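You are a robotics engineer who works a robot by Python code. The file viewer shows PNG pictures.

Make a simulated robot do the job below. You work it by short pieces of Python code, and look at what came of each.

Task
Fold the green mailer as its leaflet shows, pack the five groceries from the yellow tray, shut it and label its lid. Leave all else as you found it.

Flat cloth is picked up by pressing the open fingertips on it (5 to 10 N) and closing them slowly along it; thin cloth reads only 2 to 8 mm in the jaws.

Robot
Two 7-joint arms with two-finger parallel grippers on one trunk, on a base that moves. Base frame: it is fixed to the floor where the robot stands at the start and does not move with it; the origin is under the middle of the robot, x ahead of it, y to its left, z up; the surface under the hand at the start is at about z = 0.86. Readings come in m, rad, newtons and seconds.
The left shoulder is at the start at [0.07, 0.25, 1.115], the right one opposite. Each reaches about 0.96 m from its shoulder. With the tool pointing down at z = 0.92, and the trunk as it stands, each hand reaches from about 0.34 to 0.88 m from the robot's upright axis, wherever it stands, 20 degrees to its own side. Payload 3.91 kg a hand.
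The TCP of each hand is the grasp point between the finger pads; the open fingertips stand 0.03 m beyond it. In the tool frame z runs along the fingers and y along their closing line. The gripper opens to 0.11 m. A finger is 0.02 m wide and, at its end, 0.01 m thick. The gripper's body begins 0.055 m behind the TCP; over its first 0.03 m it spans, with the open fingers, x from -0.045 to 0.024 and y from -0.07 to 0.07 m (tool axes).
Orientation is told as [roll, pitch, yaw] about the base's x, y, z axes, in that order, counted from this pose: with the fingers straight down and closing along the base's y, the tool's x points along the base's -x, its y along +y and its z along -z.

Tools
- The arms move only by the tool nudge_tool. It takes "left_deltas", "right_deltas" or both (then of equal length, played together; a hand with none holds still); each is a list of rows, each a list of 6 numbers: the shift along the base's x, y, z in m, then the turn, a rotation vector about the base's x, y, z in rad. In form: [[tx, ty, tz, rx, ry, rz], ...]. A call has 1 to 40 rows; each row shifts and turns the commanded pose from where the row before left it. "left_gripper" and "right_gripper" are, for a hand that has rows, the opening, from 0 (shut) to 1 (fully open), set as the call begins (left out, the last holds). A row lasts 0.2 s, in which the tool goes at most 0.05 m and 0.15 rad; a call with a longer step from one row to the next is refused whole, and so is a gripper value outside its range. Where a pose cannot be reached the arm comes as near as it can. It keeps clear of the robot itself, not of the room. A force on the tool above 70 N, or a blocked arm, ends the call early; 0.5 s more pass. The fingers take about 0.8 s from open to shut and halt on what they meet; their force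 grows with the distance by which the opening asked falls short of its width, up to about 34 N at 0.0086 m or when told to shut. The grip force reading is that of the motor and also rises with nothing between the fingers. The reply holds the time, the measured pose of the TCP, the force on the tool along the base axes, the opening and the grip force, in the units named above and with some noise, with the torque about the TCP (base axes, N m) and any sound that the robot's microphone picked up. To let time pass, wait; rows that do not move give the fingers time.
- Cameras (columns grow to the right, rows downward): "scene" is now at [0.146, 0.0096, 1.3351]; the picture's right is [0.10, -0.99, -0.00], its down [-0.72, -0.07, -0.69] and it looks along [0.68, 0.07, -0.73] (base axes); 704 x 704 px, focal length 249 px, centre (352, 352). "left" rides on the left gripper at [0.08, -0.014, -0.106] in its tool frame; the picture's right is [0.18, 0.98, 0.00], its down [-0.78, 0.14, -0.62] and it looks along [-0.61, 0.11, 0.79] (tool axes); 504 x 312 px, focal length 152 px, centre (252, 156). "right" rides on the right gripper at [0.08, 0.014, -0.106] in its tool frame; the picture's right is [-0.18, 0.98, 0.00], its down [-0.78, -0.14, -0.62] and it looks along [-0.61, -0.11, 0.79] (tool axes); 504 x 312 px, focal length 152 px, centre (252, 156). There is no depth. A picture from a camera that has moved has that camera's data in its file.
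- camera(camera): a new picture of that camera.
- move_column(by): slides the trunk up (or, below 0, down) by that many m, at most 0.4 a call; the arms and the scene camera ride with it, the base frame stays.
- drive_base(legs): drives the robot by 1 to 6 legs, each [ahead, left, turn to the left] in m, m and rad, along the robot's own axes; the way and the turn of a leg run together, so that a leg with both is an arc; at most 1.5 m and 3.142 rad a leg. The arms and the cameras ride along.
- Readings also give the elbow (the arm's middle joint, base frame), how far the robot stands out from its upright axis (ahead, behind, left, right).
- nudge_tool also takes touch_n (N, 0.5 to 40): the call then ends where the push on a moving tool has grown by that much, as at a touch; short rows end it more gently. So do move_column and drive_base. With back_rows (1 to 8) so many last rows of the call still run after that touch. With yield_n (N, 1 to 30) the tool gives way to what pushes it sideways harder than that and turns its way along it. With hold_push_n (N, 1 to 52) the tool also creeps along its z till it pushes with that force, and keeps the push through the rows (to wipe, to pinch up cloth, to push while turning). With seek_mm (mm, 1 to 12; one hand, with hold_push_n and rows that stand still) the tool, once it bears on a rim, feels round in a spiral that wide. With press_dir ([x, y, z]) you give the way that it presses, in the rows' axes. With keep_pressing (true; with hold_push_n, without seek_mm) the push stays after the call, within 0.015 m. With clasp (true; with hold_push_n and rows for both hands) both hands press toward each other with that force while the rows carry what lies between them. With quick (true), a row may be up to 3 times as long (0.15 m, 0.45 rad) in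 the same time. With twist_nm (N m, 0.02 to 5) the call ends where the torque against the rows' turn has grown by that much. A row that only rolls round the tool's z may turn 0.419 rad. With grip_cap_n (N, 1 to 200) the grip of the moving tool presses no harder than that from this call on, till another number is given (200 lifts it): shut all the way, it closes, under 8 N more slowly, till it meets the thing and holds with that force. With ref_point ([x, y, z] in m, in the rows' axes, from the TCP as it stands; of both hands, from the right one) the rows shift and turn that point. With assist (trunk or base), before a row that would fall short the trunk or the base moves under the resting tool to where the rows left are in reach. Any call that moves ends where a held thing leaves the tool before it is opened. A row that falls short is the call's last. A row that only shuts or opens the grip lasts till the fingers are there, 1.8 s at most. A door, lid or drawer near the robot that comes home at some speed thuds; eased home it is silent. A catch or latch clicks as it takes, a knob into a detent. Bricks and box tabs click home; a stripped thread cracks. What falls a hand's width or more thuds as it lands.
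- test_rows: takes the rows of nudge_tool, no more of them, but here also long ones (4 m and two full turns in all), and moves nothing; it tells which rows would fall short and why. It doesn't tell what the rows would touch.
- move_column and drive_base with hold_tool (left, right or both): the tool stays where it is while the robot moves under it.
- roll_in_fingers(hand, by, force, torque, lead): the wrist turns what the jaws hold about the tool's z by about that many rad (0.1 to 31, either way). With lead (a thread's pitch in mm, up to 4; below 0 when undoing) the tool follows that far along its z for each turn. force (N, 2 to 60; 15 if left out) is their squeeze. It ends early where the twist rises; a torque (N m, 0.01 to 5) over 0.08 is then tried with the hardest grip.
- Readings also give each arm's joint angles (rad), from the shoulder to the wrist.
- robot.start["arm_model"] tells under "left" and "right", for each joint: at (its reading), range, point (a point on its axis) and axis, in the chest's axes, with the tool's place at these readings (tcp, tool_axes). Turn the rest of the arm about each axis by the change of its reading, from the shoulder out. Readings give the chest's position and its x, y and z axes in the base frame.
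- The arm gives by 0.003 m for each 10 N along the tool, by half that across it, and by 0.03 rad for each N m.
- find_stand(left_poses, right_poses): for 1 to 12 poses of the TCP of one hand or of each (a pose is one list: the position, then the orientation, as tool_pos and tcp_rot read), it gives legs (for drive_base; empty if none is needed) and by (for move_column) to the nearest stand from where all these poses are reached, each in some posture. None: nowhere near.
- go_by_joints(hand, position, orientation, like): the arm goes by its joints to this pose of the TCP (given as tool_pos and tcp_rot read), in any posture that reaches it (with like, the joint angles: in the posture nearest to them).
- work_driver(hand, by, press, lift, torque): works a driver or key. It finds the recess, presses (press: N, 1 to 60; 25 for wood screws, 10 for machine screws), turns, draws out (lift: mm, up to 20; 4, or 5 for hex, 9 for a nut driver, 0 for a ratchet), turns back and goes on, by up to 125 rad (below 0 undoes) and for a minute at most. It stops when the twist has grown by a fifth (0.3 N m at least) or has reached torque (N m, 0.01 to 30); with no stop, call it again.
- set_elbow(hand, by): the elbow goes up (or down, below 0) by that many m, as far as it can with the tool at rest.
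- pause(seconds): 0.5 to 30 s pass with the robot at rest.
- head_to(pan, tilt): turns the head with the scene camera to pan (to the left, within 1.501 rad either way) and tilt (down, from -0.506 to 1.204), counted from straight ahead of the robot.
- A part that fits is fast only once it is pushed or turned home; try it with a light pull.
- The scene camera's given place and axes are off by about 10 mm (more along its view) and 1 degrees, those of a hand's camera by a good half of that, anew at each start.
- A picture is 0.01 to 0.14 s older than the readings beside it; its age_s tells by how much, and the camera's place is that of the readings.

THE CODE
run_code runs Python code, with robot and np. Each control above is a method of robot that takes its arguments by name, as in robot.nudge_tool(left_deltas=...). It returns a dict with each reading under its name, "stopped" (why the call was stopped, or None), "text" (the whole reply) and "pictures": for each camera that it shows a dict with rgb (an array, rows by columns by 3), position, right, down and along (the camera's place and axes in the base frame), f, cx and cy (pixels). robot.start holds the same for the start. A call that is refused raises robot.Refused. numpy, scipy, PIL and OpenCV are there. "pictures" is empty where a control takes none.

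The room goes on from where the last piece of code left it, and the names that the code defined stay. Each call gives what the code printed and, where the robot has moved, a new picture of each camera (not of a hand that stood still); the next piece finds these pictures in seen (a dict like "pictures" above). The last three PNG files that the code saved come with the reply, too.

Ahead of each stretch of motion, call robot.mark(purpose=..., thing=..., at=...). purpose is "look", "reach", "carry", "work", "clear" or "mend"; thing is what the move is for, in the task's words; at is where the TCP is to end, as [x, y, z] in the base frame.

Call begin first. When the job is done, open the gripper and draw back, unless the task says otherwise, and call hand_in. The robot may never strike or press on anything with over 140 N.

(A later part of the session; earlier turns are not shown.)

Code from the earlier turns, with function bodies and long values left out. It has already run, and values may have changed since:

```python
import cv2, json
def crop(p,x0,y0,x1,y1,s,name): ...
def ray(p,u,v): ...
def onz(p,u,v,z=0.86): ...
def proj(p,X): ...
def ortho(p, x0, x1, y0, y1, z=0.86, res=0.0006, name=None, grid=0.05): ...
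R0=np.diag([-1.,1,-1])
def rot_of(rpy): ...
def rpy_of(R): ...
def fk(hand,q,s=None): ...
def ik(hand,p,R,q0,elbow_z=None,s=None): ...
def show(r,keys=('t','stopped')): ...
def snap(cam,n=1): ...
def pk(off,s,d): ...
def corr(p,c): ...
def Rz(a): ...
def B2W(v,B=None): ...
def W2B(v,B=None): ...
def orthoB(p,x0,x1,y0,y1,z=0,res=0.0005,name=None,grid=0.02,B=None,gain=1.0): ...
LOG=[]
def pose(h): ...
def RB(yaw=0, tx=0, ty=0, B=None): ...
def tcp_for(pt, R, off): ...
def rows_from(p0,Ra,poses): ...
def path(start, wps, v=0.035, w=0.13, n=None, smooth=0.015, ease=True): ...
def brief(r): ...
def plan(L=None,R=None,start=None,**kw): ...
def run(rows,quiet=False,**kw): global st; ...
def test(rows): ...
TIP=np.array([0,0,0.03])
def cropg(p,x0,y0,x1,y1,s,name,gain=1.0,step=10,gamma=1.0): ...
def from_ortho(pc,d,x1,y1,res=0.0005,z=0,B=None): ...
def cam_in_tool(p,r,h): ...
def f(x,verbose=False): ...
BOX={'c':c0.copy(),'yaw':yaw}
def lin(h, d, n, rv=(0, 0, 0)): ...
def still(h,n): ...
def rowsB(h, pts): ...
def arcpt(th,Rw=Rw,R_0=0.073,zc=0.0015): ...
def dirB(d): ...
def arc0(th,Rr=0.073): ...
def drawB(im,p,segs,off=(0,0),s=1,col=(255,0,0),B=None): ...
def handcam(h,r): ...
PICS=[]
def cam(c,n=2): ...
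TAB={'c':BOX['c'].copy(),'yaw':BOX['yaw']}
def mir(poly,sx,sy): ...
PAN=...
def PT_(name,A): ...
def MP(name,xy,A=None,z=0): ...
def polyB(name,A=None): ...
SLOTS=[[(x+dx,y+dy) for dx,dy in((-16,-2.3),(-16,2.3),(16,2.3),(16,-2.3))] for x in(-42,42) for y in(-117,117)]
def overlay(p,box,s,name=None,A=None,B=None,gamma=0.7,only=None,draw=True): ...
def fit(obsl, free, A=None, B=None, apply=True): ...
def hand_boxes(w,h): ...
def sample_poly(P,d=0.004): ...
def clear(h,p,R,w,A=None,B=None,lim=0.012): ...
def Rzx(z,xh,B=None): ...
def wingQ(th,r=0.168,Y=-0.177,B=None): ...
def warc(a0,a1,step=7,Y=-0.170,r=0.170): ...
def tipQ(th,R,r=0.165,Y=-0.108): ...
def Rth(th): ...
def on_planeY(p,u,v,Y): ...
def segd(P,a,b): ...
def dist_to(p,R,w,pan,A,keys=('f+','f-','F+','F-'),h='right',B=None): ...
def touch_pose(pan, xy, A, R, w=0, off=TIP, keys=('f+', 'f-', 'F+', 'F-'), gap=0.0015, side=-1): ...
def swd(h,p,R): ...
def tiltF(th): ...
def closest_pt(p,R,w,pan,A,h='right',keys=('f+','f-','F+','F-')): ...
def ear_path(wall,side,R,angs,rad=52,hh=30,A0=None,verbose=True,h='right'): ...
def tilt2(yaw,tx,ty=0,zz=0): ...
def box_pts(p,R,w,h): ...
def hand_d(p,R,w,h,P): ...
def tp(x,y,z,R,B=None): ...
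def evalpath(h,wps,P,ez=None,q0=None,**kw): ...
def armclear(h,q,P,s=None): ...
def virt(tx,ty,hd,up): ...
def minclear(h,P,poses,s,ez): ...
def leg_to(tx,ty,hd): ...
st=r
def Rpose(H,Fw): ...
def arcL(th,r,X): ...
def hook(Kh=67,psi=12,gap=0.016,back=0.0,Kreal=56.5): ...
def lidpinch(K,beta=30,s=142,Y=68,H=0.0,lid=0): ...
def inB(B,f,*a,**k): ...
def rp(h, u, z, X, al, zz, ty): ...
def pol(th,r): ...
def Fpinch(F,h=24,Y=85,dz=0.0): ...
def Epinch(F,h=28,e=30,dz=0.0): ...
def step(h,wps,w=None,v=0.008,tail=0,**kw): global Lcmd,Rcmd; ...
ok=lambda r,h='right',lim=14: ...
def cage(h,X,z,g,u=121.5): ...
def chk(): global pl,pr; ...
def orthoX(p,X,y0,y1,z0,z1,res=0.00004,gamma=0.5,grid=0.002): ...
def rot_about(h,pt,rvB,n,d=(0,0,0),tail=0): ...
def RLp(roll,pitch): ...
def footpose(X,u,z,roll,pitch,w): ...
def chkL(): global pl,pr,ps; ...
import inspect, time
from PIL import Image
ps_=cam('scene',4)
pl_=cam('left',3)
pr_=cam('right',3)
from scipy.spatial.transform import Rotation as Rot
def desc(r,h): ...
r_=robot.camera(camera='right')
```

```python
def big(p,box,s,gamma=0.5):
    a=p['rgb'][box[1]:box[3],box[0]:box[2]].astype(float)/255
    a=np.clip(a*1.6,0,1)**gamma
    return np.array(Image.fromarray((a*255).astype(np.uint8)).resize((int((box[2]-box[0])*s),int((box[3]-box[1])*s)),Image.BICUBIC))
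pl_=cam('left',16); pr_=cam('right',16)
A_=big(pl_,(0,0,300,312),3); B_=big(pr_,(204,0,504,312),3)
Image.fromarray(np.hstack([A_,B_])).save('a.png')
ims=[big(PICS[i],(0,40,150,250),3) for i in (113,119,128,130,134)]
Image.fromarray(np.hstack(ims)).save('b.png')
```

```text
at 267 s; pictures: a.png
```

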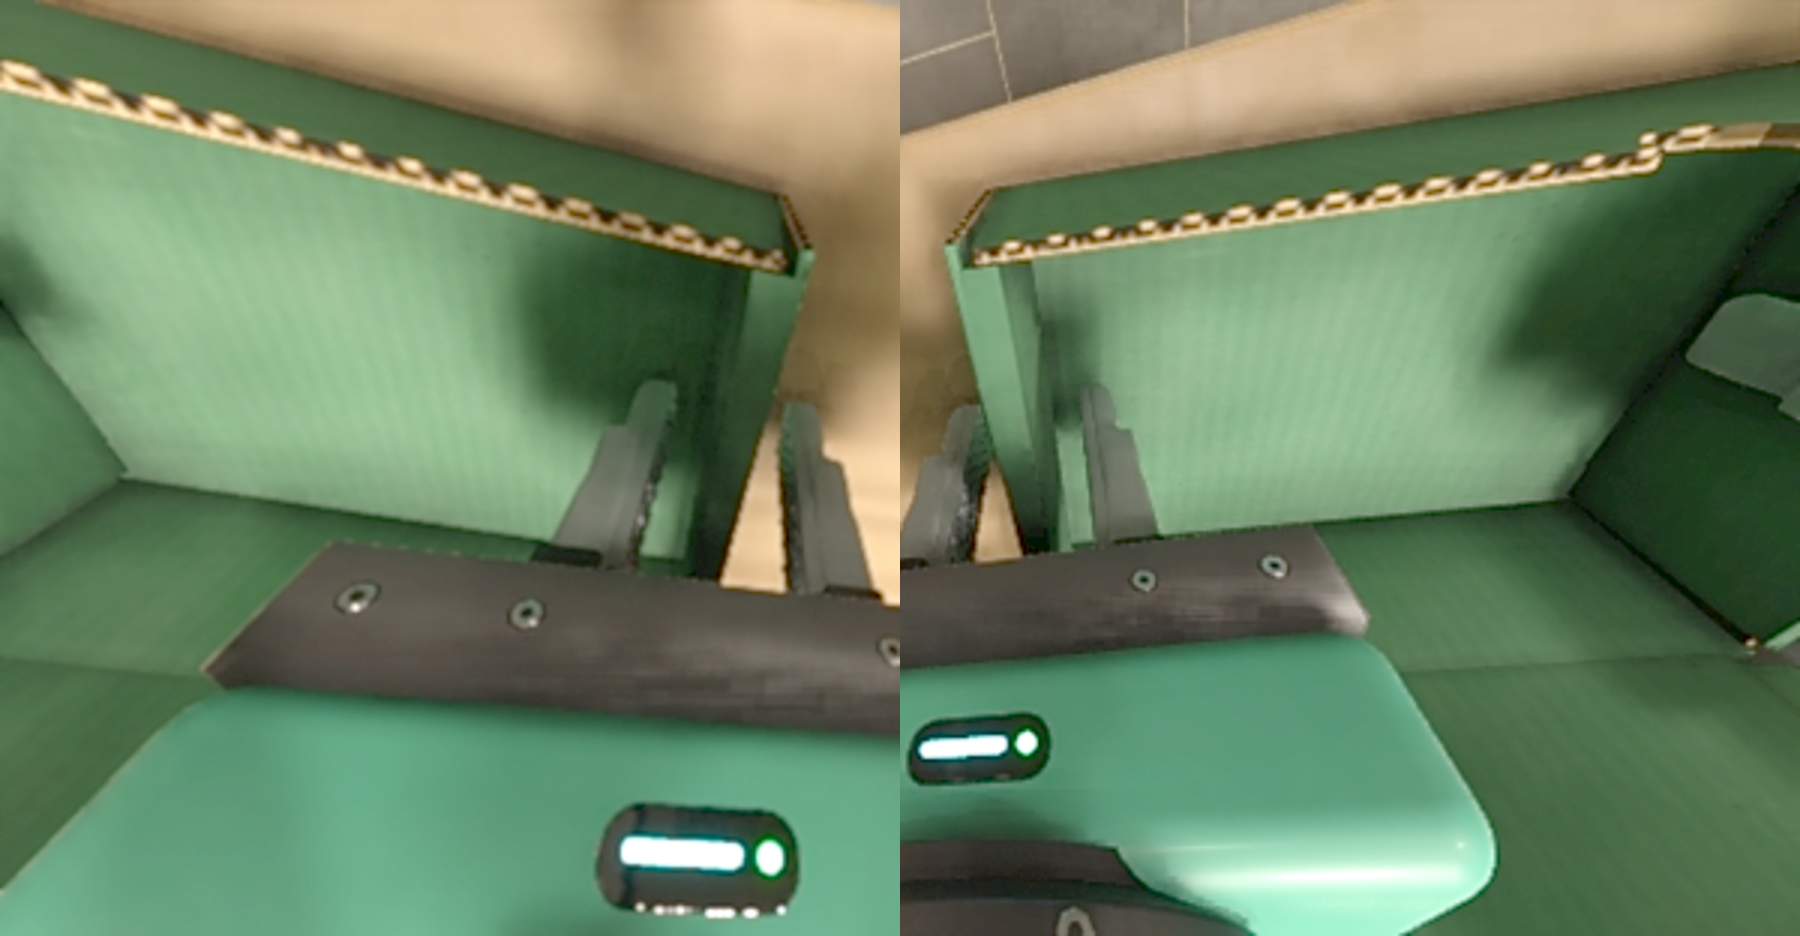

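View /tmp/b.png

```text
The path /tmp/b.png does not exist. Please provide a valid path.
```

```python
import os; print(os.getcwd())
ims=[big(PICS[i],(0,40,150,250),3) for i in (113,119,128,130,134)]
Image.fromarray(np.hstack(ims)).save('b2.png')
```

```text
/workdir/runs/start0
at 267 s; pictures: none, as the robot has not moved
```

```python
def orthoY(p,Y,x0,x1,z0,z1,res=0.0002,gamma=0.5,B=None,gain=2.0):
    B=B or BOX
    H=int((z1-z0)/res);Wd=int((x1-x0)/res)
    Z,X=np.meshgrid(z1-(np.arange(H)+.5)*res,x0+(np.arange(Wd)+.5)*res,indexing='ij')
    D=np.stack([X,np.full_like(X,Y),Z],-1)@Rz(B['yaw']).T+B['c']-np.array(p['position']); zz=D@np.array(p['along'])
    u=p['cx']+p['f']*(D@np.array(p['right']))/zz; v=p['cy']+p['f']*(D@np.array(p['down']))/zz
    im=cv2.remap(np.asarray(p['rgb']).astype(np.float32),(u-0.5).astype(np.float32),(v-0.5).astype(np.float32),cv2.INTER_CUBIC)
    return np.ascontiguousarray((255*(np.clip(im*gain,0,255)/255)**gamma).astype(np.uint8))
ims=[orthoY(PICS[i],-0.115,-0.11,0.11,-0.02,0.025,res=0.00025) for i in (111,113,119,128,130,134,159 if False else -2)]
ims+=[orthoY(PICS[i],0.115,-0.11,0.11,-0.02,0.025,res=0.00025,gain=4) for i in (152,-1)]
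print([ (PICS[i]['name'],PICS[i]['t']) for i in (111,113,119,128,130,134,-2,152,-1)])
Image.fromarray(np.vstack(ims)).save('c.png')
```

```text
[('left', 227.7), ('left', 229.0), ('left', 233.0), ('left', 236.9), ('left', 238.2), ('left', 241.1), ('left', 266.7), ('right', 263.4), ('right', 266.7)]
at 267 s; pictures: c.png
```

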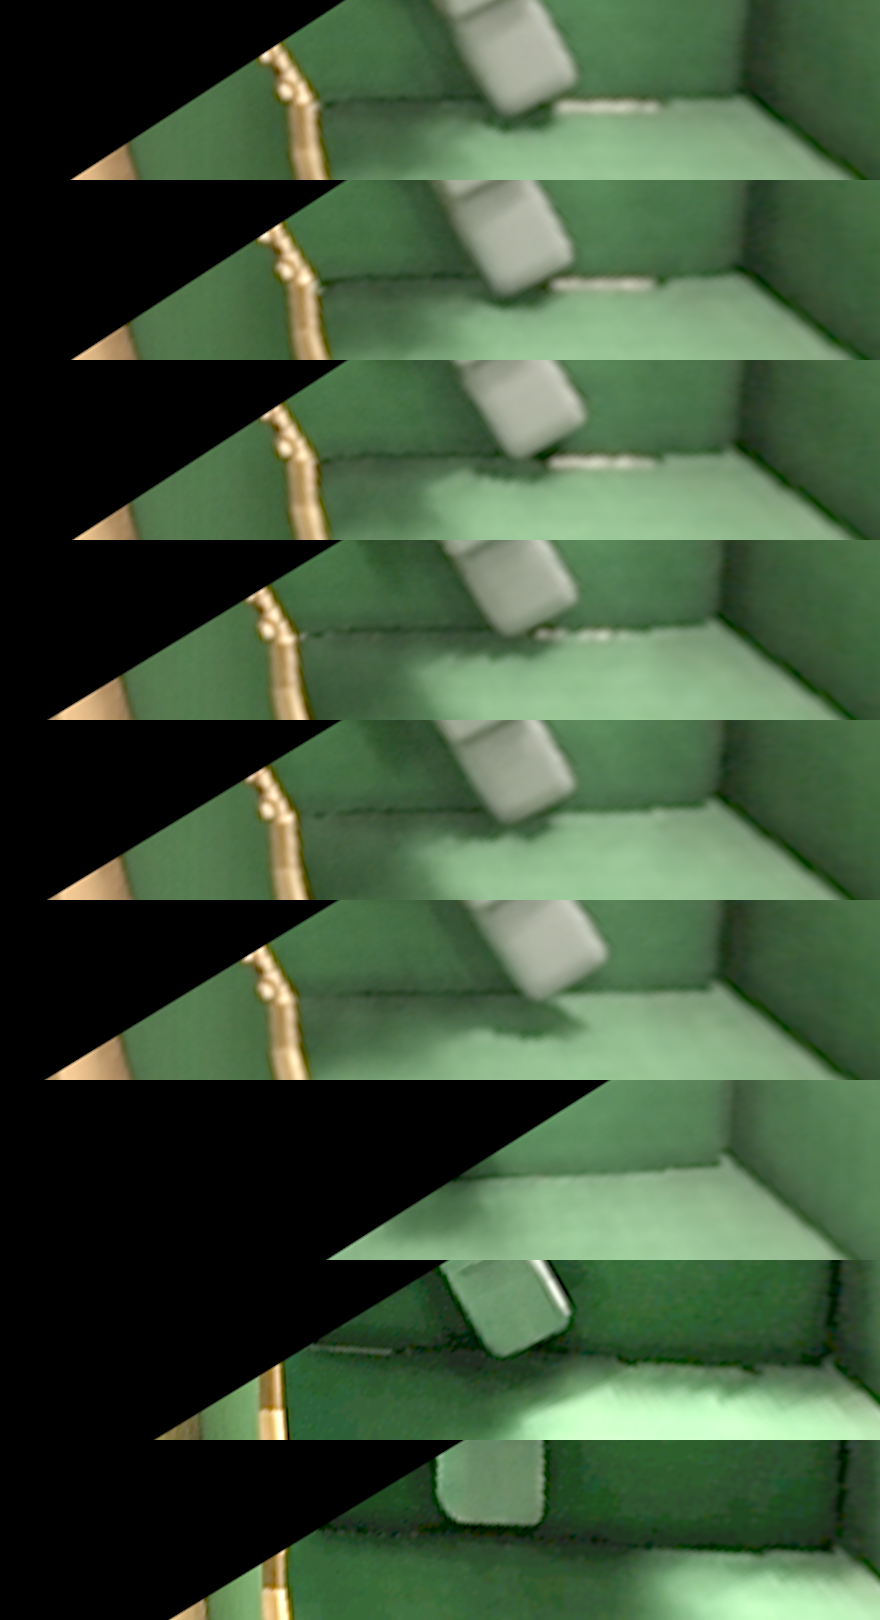

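```python
print(SLOTS)
idx=[i for i,p in enumerate(PICS) if p['name']=='left' and 217<p['t']<243]
tiles=[]
for i in idx:
    im=orthoY(PICS[i],-0.115,0.005,0.085,-0.016,0.008,res=0.00014,gain=1.8)
    r=[q for q in LOG if abs(q['t']-PICS[i]['t'])<0.01][-1]
    cv2.putText(im,f"{i} t{PICS[i]['t']} w{r['right_gripper_width']*1000:.1f} g{r['right_finger_force']:.0f} Fz{r['right_ft_force'][2]:.0f}",(150,160),cv2.FONT_HERSHEY_SIMPLEX,0.55,(255,255,0),1)
    tiles.append(im)
if len(tiles)%3: tiles+= [tiles[0]*0]*(3-len(tiles)%3)
n=len(tiles)//3
Image.fromarray(np.hstack([np.vstack(tiles[k*n:(k+1)*n]) for k in range(3)])).save('d.png')
print(idx)
```

```text
[[(-58, -119.3), (-58, -114.7), (-26, -114.7), (-26, -119.3)], [(-58, 114.7), (-58, 119.3), (-26, 119.3), (-26, 114.7)], [(26, -119.3), (26, -114.7), (58, -114.7), (58, -119.3)], [(26, 114.7), (26, 119.3), (58, 119.3), (58, 114.7)]]
[97, 100, 103, 104, 106, 108, 111, 113, 115, 117, 119, 123, 124, 126, 128, 130, 132, 134, 137]
at 267 s; pictures: d.png
```

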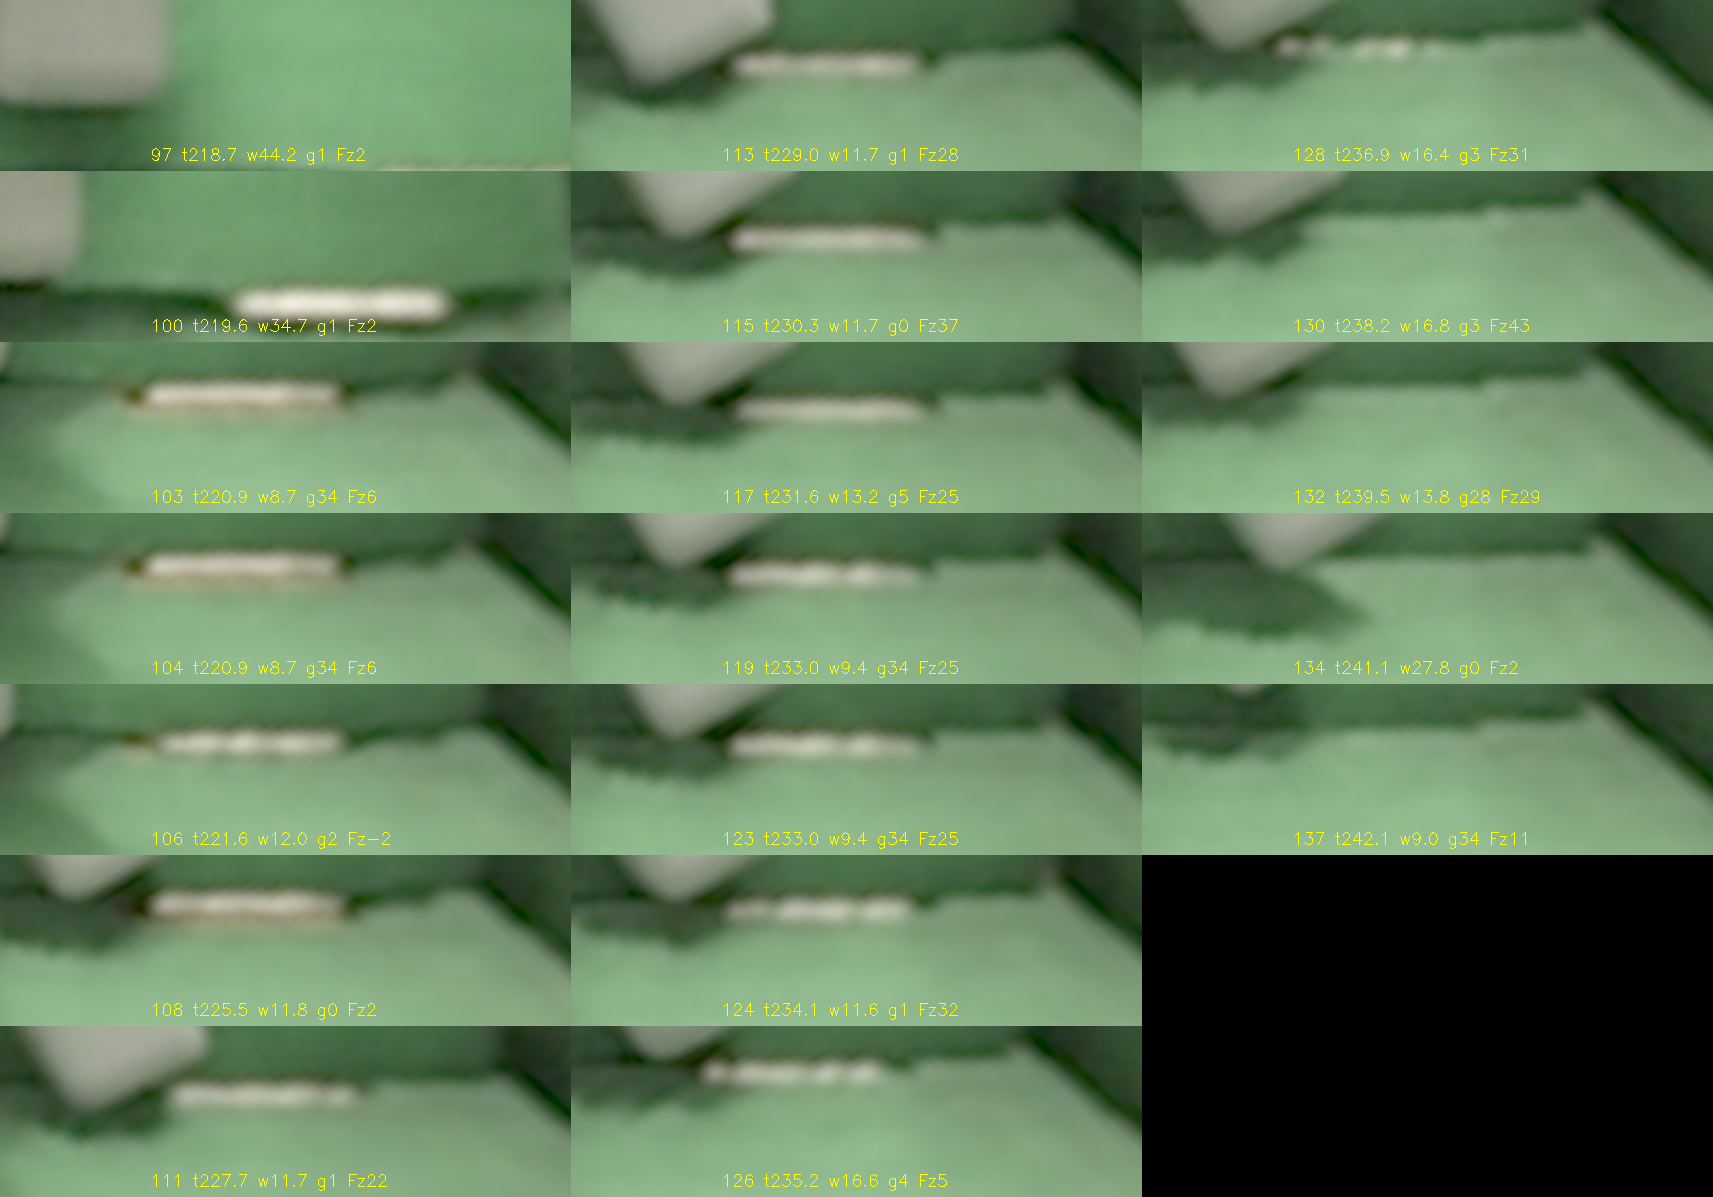

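```python
print([(i,p['name'][0],p['t']) for i,p in enumerate(PICS[:113])])
sel=[i for i,p in enumerate(PICS) if p['name']!='scene' and (190<p['t']<219.7 or 245<p['t']<260)]
print(sel)
tiles=[]
for i in sel[-12:]:
    im=np.ascontiguousarray(big(PICS[i],(0,0,504,312),1.15,gamma=0.7)); cv2.putText(im,f"{i} {PICS[i]['name']} {PICS[i]['t']}",(5,20),cv2.FONT_HERSHEY_SIMPLEX,0.55,(255,255,0),1); tiles.append(im)
Image.fromarray(np.vstack([np.hstack(tiles[k*3:k*3+3]) for k in range(4)])).save('e.png')
```

```text
[(0, 's', 26.6), (1, 's', 31.8), (2, 'r', 31.8), (3, 's', 34.4), (4, 'r', 34.4), (5, 'l', 34.4), (6, 's', 40.5), (7, 'r', 40.5), (8, 'l', 40.5), (9, 's', 45.4), (10, 'r', 45.4), (11, 'l', 45.4), (12, 's', 47.6), (13, 'r', 47.6), (14, 's', 49.8), (15, 'r', 49.8), (16, 's', 55.8), (17, 'r', 55.8), (18, 's', 57.7), (19, 'r', 57.7), (20, 's', 60.9), (21, 'r', 60.9), (22, 's', 71.1), (23, 'l', 71.1), (24, 's', 74.0), (25, 'r', 74.0), (26, 's', 77.2), (27, 's', 93.1), (28, 'l', 93.1), (29, 'l', 104.7), (30, 's', 106.2), (31, 'l', 106.2), (32, 'r', 106.2), (33, 's', 121.2), (34, 'r', 121.2), (35, 's', 128.3), (36, 'r', 128.3), (37, 's', 131.0), (38, 's', 135.3), (39, 'r', 135.3), (40, 's', 138.9), (41, 'l', 138.9), (42, 'r', 138.9), (43, 's', 144.5), (44, 'r', 144.5), (45, 's', 148.0), (46, 'r', 148.0), (47, 'l', 148.0), (48, 's', 152.5), (49, 's', 159.2), (50, 's', 168.4), (51, 'l', 168.4), (52, 's', 168.4), (53, 'l', 168.4), (54, 'r', 168.4), (55, 's', 172.2), (56, 'l', 172.2), (57, 's', 175.3), (58, 'l', 175.3), (59, 's', 178.8), (60, 'l', 178.8), (61, 'r', 178.8), (62, 's', 183.7), (63, 'l', 183.7), (64, 's', 187.9), (65, 'l', 187.9), (66, 'r', 187.9), (67, 's', 193.9), (68, 'r', 193.9), (69, 's', 196.1), (70, 'r', 196.1), (71, 's', 200.7), (72, 'r', 200.7), (73, 'l', 200.7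), (74, 's', 203.1), (75, 'r', 203.1), (76, 'l', 203.1), (77, 's', 205.2), (78, 'r', 205.2), (79, 'l', 205.2), (80, 's', 206.9), (81, 'r', 206.9), (82, 'l', 206.9), (83, 's', 208.4), (84, 'r', 208.4), (85, 'l', 208.4), (86, 's', 212.2), (87, 'r', 212.2), (88, 'l', 212.2), (89, 's', 215.5), (90, 'r', 215.5), (91, 'l', 215.5), (92, 's', 217.0), (93, 'r', 217.0), (94, 'l', 217.0), (95, 's', 218.7), (96, 'r', 218.7), (97, 'l', 218.7), (98, 's', 219.6), (99, 'r', 219.6), (100, 'l', 219.6), (101, 's', 220.9), (102, 'r', 220.9), (103, 'l', 220.9), (104, 'l', 220.9), (105, 'r', 220.9), (106, 'l', 221.6), (107, 'r', 221.6), (108, 'l', 225.5), (109, 'r', 225.5), (110, 's', 225.5), (111, 'l', 227.7), (112, 'r', 227.7)]
[68, 70, 72, 73, 75, 76, 78, 79, 81, 82, 84, 85, 87, 88, 90, 91, 93, 94, 96, 97, 99, 100, 140, 142, 144, 145, 147, 149]
at 267 s; pictures: e.png
```

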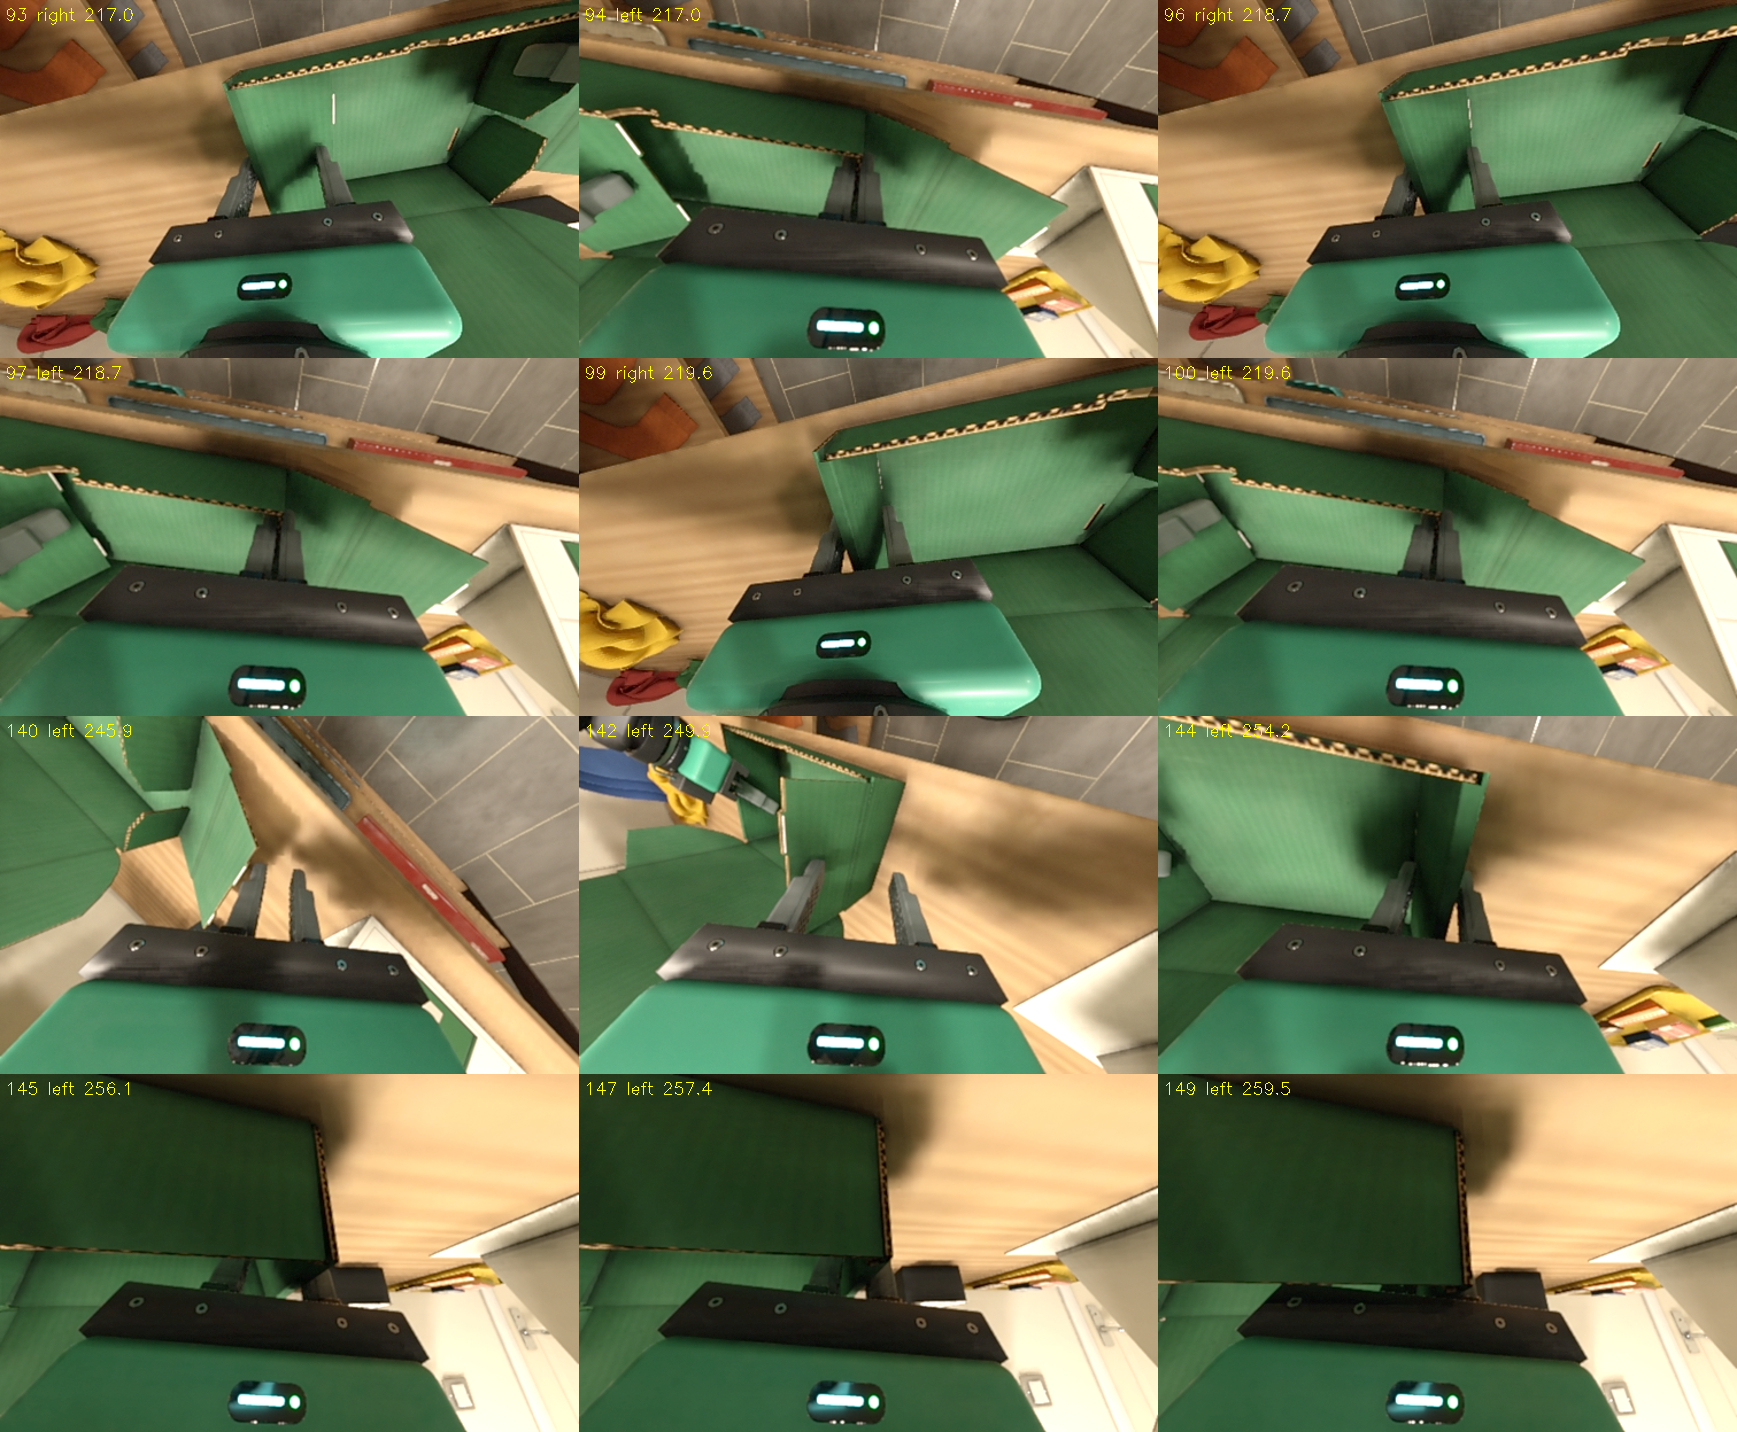

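```python
o1=overlay(pl_,(0,0,330,240),3,None,only=['base','F','K','sL','pL','iL','sR','pR','iR'],gamma=0.55)
o2=overlay(pr_,(174,0,504,240),3,None,only=['base','F','K','sL','pL','iL','sR','pR','iR'],gamma=0.55)
Image.fromarray(np.vstack([o1,o2])).save('f.png')
print(PAN['F'],PAN['K'],PAN['sL'],PAN['lid'],PAN['tuck'],PAN['wL'])
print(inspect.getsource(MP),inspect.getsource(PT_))
```

```text
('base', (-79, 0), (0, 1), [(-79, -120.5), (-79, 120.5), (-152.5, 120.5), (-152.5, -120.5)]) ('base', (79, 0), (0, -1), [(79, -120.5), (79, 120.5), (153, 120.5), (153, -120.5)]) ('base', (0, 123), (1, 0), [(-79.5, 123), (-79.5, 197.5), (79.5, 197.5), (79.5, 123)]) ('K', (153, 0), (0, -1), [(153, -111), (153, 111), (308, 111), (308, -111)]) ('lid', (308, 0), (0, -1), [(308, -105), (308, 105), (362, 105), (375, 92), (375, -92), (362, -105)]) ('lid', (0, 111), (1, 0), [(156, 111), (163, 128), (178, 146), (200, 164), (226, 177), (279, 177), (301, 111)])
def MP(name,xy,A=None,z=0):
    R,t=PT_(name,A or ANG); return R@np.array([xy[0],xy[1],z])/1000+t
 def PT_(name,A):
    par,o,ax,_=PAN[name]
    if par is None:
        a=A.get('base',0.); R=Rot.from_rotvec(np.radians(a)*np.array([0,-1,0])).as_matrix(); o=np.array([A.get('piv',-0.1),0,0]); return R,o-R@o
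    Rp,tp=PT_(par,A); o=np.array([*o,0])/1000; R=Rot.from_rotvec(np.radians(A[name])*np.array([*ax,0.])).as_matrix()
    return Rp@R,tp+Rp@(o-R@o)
at 267 s; pictures: f.png
```

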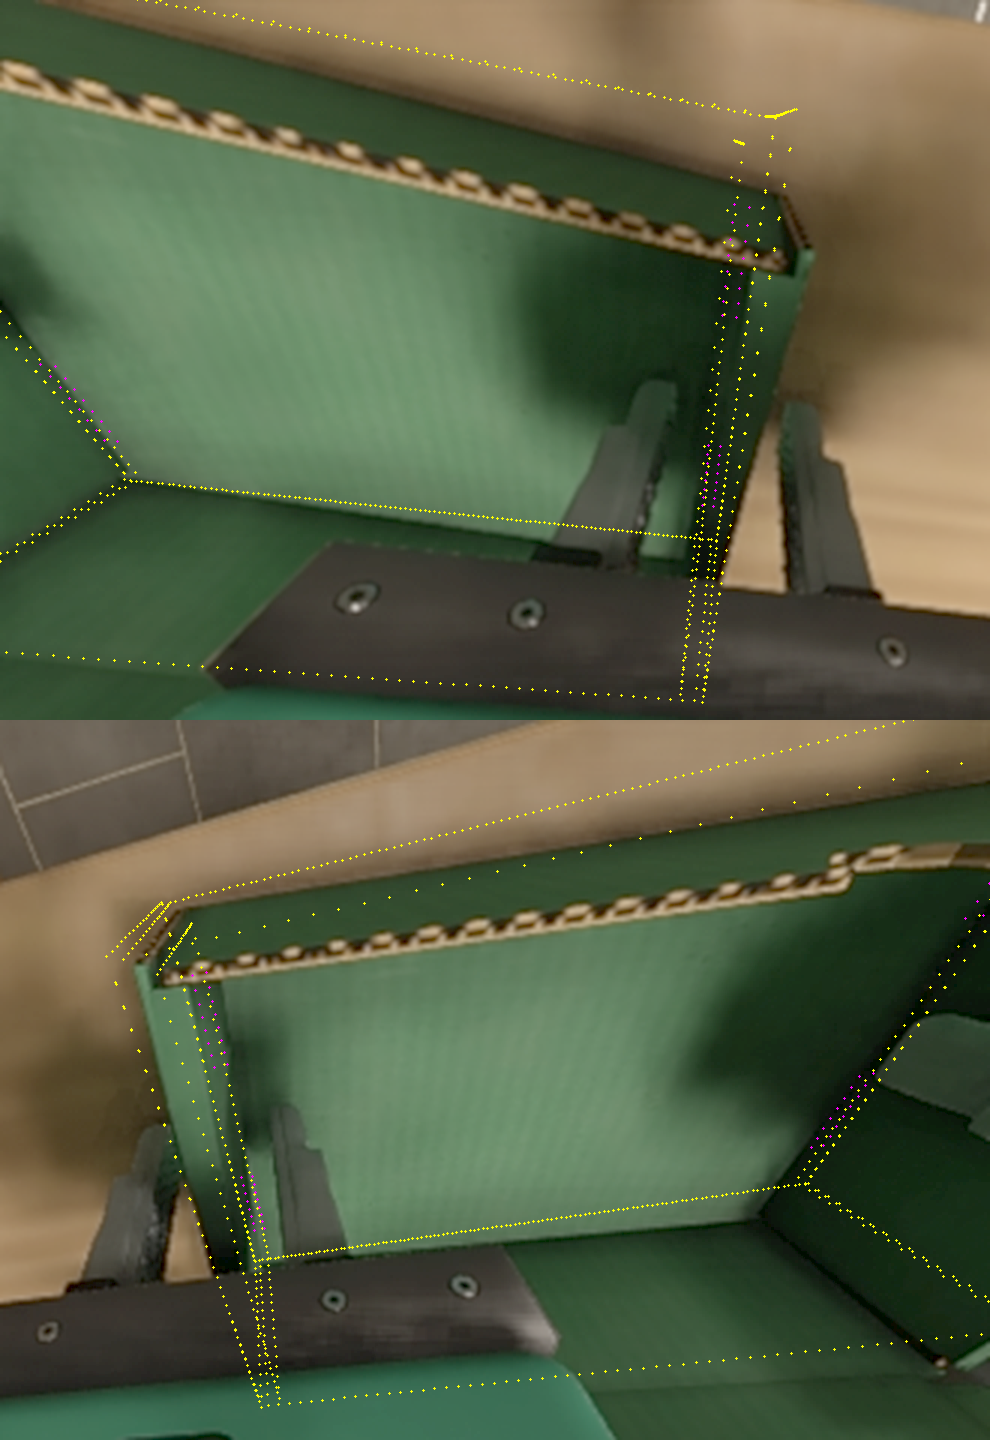

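```python
from scipy.optimize import least_squares
def fit3(obs,B=None,apply=True):
    B=dict(B or BOX)
    def un(x): return {'c':B['c']+[x[0],x[1],0],'yaw':B['yaw']+x[2]}
    def f(x):
        r=[]
        for p,off,s,l in obs:
            for X,uv in l: r+=list(proj(p,B2W(np.array(X)/1000,un(x)))-(np.array(off)+np.array(uv)/s))
        return np.array(r)
    o=least_squares(f,np.zeros(3)); B2=un(o.x)
    print('res',o.fun.round(1),'table',(W2B(B2['c'],TAB)*1000).round(1),round(np.degrees(B2['yaw']-TAB['yaw']),2))
    if apply: BOX.update(B2)
    return B2
oL=(pl_,(0,0),3,[((-79,120.5,73.5),(787,265)),((-80.5,120.5,0),(778,197)),((77.5,-114.5,1.8),(122,478)),((77.5,114.5,1.8),(685,560))])
oR=(pr_,(174,0),3,[((-79,-120.5,73.5),(163,257)),((-80.5,-120.5,0),(183,190)),((77.5,114.5,1.8),(762,495))])
fit3([oL],apply=False); fit3([oR],apply=False); fit3([oL,oR])
o1=overlay(pl_,(0,0,330,240),3,None,only=['base','F','K','sL','pL','iL','sR','pR','iR'],gamma=0.55)
o2=overlay(pr_,(174,0,504,240),3,None,only=['base','F','K','sL','pL','iL','sR','pR','iR'],gamma=0.55)
Image.fromarray(np.vstack([o1,o2])).save('f2.png')
for h in('left','right'): print(h,desc(st,h), np.degrees(st[h+'_tcp_rot'][2]-BOX['yaw']))
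print([ (j['at'],j['range']) for j in robot.start['arm_model']['right']['joints']] if 'joints' in robot.start['arm_model']['right'] else robot.start['arm_model']['right'].keys())
```

```text
res [ 0.8  0.  -0.9 -0.6  0.7 -0.2 -1.7  0.9] table [-67.2  34.8   0. ] -6.35
res [-1.4 -0.   2.3  0.1  0.1  0.2] table [-64.5  36.4   0. ] -4.5
res [-0.7  0.2 -1.8 -0.5  5.5  3.3  0.   1.4 -1.9 -2.4  2.  -1.4 -1.9  1.1] table [-64.4  35.5   0. ] -5.16
left tip[-15.  122.1  20.2] z[-0.01 -0.   -1.  ] F[-1.  0. -1.] w34.4 g0 2.0221462463830155
right tip[ -10.9 -120.4   17.4] z[ 0.  0. -1.] F[-0.  1. -0.] w34.1 g0 2.36592092346151
dict_keys(['at', 'range', 'point', 'axis', 'slides', 'tcp', 'tool_axes'])
at 267 s; pictures: f2.png
```

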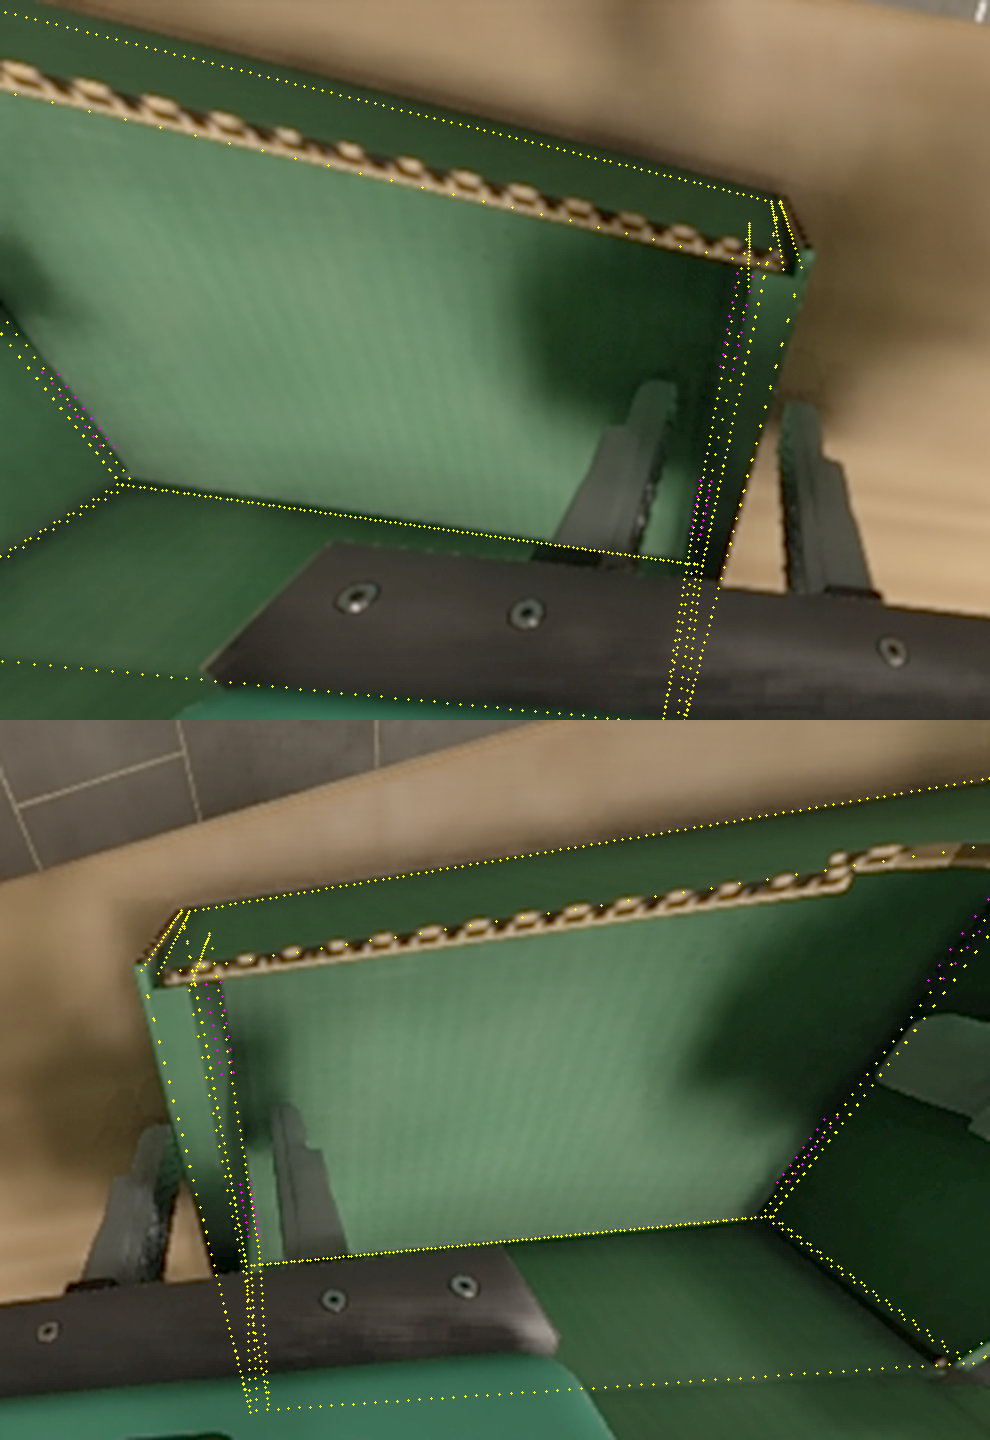

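```python
print(robot.start['arm_model']['right']['range'])
def rollpose(th,zt=38.,X=-8.,t=10.5,Yc=-120.3):
    # right hand, top leaning outward (-Y) by th deg, outer fingertip fixed on the outer wall
    L=76-zt; a=np.radians(th); w=(t+L*abs(np.sin(a)))/np.cos(a)
    R_=RB(0,th,0)
    return tp(X/1000,(Yc-t/2+w/2*np.cos(a))/1000,(zt+w/2*np.sin(a))/1000,R_),w
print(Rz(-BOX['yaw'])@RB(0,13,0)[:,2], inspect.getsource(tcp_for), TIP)
p0,_=rollpose(0); wps=[rollpose(a)[0] for a in (4.5,9,13.5)]
rows={'right_deltas':rows_from(*pose('right'),[p0]+wps)}
print(np.round(rows['right_deltas'],4)); test(rows)
print(clear('right',*wps[-1],0.021))
```

```text
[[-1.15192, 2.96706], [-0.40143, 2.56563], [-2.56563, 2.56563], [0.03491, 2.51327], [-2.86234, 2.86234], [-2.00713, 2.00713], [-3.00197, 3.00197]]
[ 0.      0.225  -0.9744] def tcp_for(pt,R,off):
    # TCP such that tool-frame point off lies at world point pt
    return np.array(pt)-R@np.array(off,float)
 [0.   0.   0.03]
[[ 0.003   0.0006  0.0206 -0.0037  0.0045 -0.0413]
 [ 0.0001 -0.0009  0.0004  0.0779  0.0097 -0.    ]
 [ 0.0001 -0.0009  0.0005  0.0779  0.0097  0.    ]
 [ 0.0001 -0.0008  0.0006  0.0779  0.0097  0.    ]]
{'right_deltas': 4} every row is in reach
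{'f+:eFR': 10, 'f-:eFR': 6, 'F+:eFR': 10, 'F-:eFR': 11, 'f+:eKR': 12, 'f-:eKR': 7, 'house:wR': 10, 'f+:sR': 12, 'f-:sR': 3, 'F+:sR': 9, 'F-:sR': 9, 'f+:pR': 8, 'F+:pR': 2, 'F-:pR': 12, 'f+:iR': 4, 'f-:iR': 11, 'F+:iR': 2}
at 267 s; pictures: scene
```

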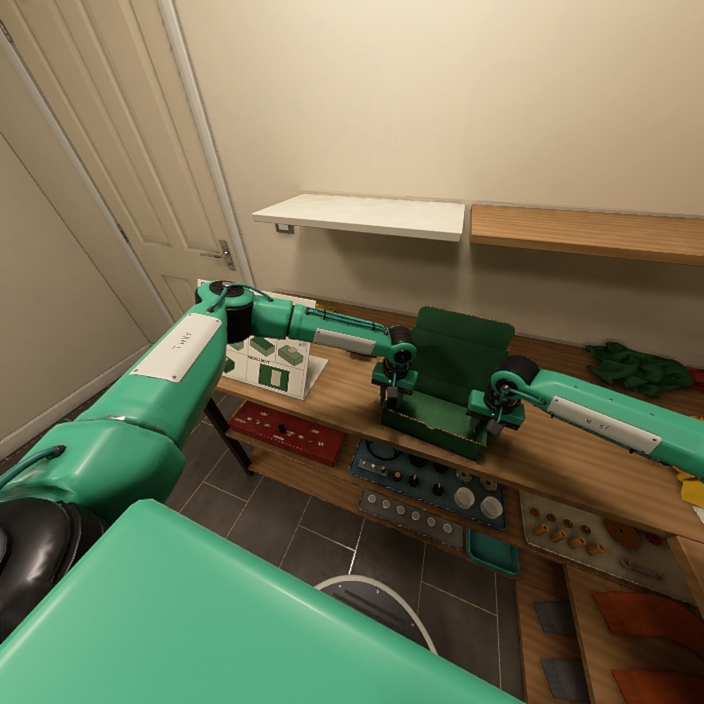

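```python
robot.mark(purpose='work',thing='green mailer: light pull on the right inner wall',at=list(wps[-1][0]))
Lc=tp(-0.015,0.1203,0.020,RB(0))
r=run({'left_deltas':rows_from(*pose('left'),path(pose('left'),[Lc],n=2)),'right_deltas':rows_from(*pose('right'),path(pose('right'),[p0],n=2))},left_gripper=0.017/0.11,right_gripper=0.017/0.11)
print(desc(r,'left'),desc(r,'right'))
wps=[rollpose(a)[0] for a in (2.5,5.5,8.5,11.5,14)]
rr=[[0.]*6]*3+rows_from(*p0,wps)
r=run({'left_deltas':[[0.]*6]*len(rr),'right_deltas':rr},left_gripper=0,right_gripper=0,grip_cap_n=10)
Rcmd=wps[-1]; Lcmd=Lc
print(desc(r,'left'),desc(r,'right'))
pl2=cam('left',8); pr2=cam('right',6)
A_=big(pl2,(0,0,300,312),3); B_=big(pr2,(150,0,450,312),3)
Image.fromarray(np.hstack([A_,B_])).save('a.png')
Image.fromarray(np.vstack([orthoY(q,-0.115,0.0,0.09,-0.016,0.012,res=0.00012,gain=1.8) for q in (pl_,pl2)])).save('g.png')
```

```text
t=268.2 stopped=None
 left: B=[-16.3 120.1  49.2] rpy=[-0.1  0.1  7.3] F_B=[0.5 0.  0. ] T_B=[ 0.03 -0.02  0.02] w=0.0173 g=0.0 elb=[0.3  0.44 1.22]
 right: B=[  -7.2 -118.1   69.8] rpy=[0.1 0.2 6.9] F_B=[ 0.7 -0.1  0.5] T_B=[-0.01 -0.03  0.  ] w=0.0172 g=0.1 elb=[ 0.44 -0.43  1.17]
 >> left joints allow a turn about the tool's z of: [4.014, -1.92] | right joints allow a turn about the tool's z of: [5.061, -1.047] | stops so far: 1, the hardest at 103 N
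tip[-16.4 120.   19.2] z[-0. -0. -1.] F[1. 0. 0.] w17.3 g0 tip[  -7.3 -118.    39.8] z[-0.  0. -1.] F[ 1. -0.  0.] w17.2 g0
t=270.9 stopped=None
 left: B=[-15.3 120.3  50.8] rpy=[ 0.3 -0.1  7.2] F_B=[-0.9  3.7  0.4] T_B=[ 0.07 -0.01 -0.1 ] w=0.0094 g=8.9 elb=[0.3  0.44 1.22]
 right: B=[  -6.6 -122.1   71. ] rpy=[12.9  0.1  6.8] F_B=[ 0.1 -3.7 -0.4] T_B=[-0.48  0.07  0.01] w=0.0156 g=11.2 elb=[ 0.41 -0.46  1.16]
 >> left joints allow a turn about the tool's z of: [4.014, -1.92] | right joints allow a turn about the tool's z of: [5.061, -0.873] | stops so far: 1, the hardest at 103 N
tip[-15.2 120.5  20.8] z[ 0.    0.01 -1.  ] F[-1.  4.  0.] w9.4 g9 tip[  -6.6 -115.4   41.8] z[-0.    0.22 -0.97] F[ 0. -4. -0.] w15.6 g11
at 271 s; pictures: scene, right, left, a.png, g.png
```

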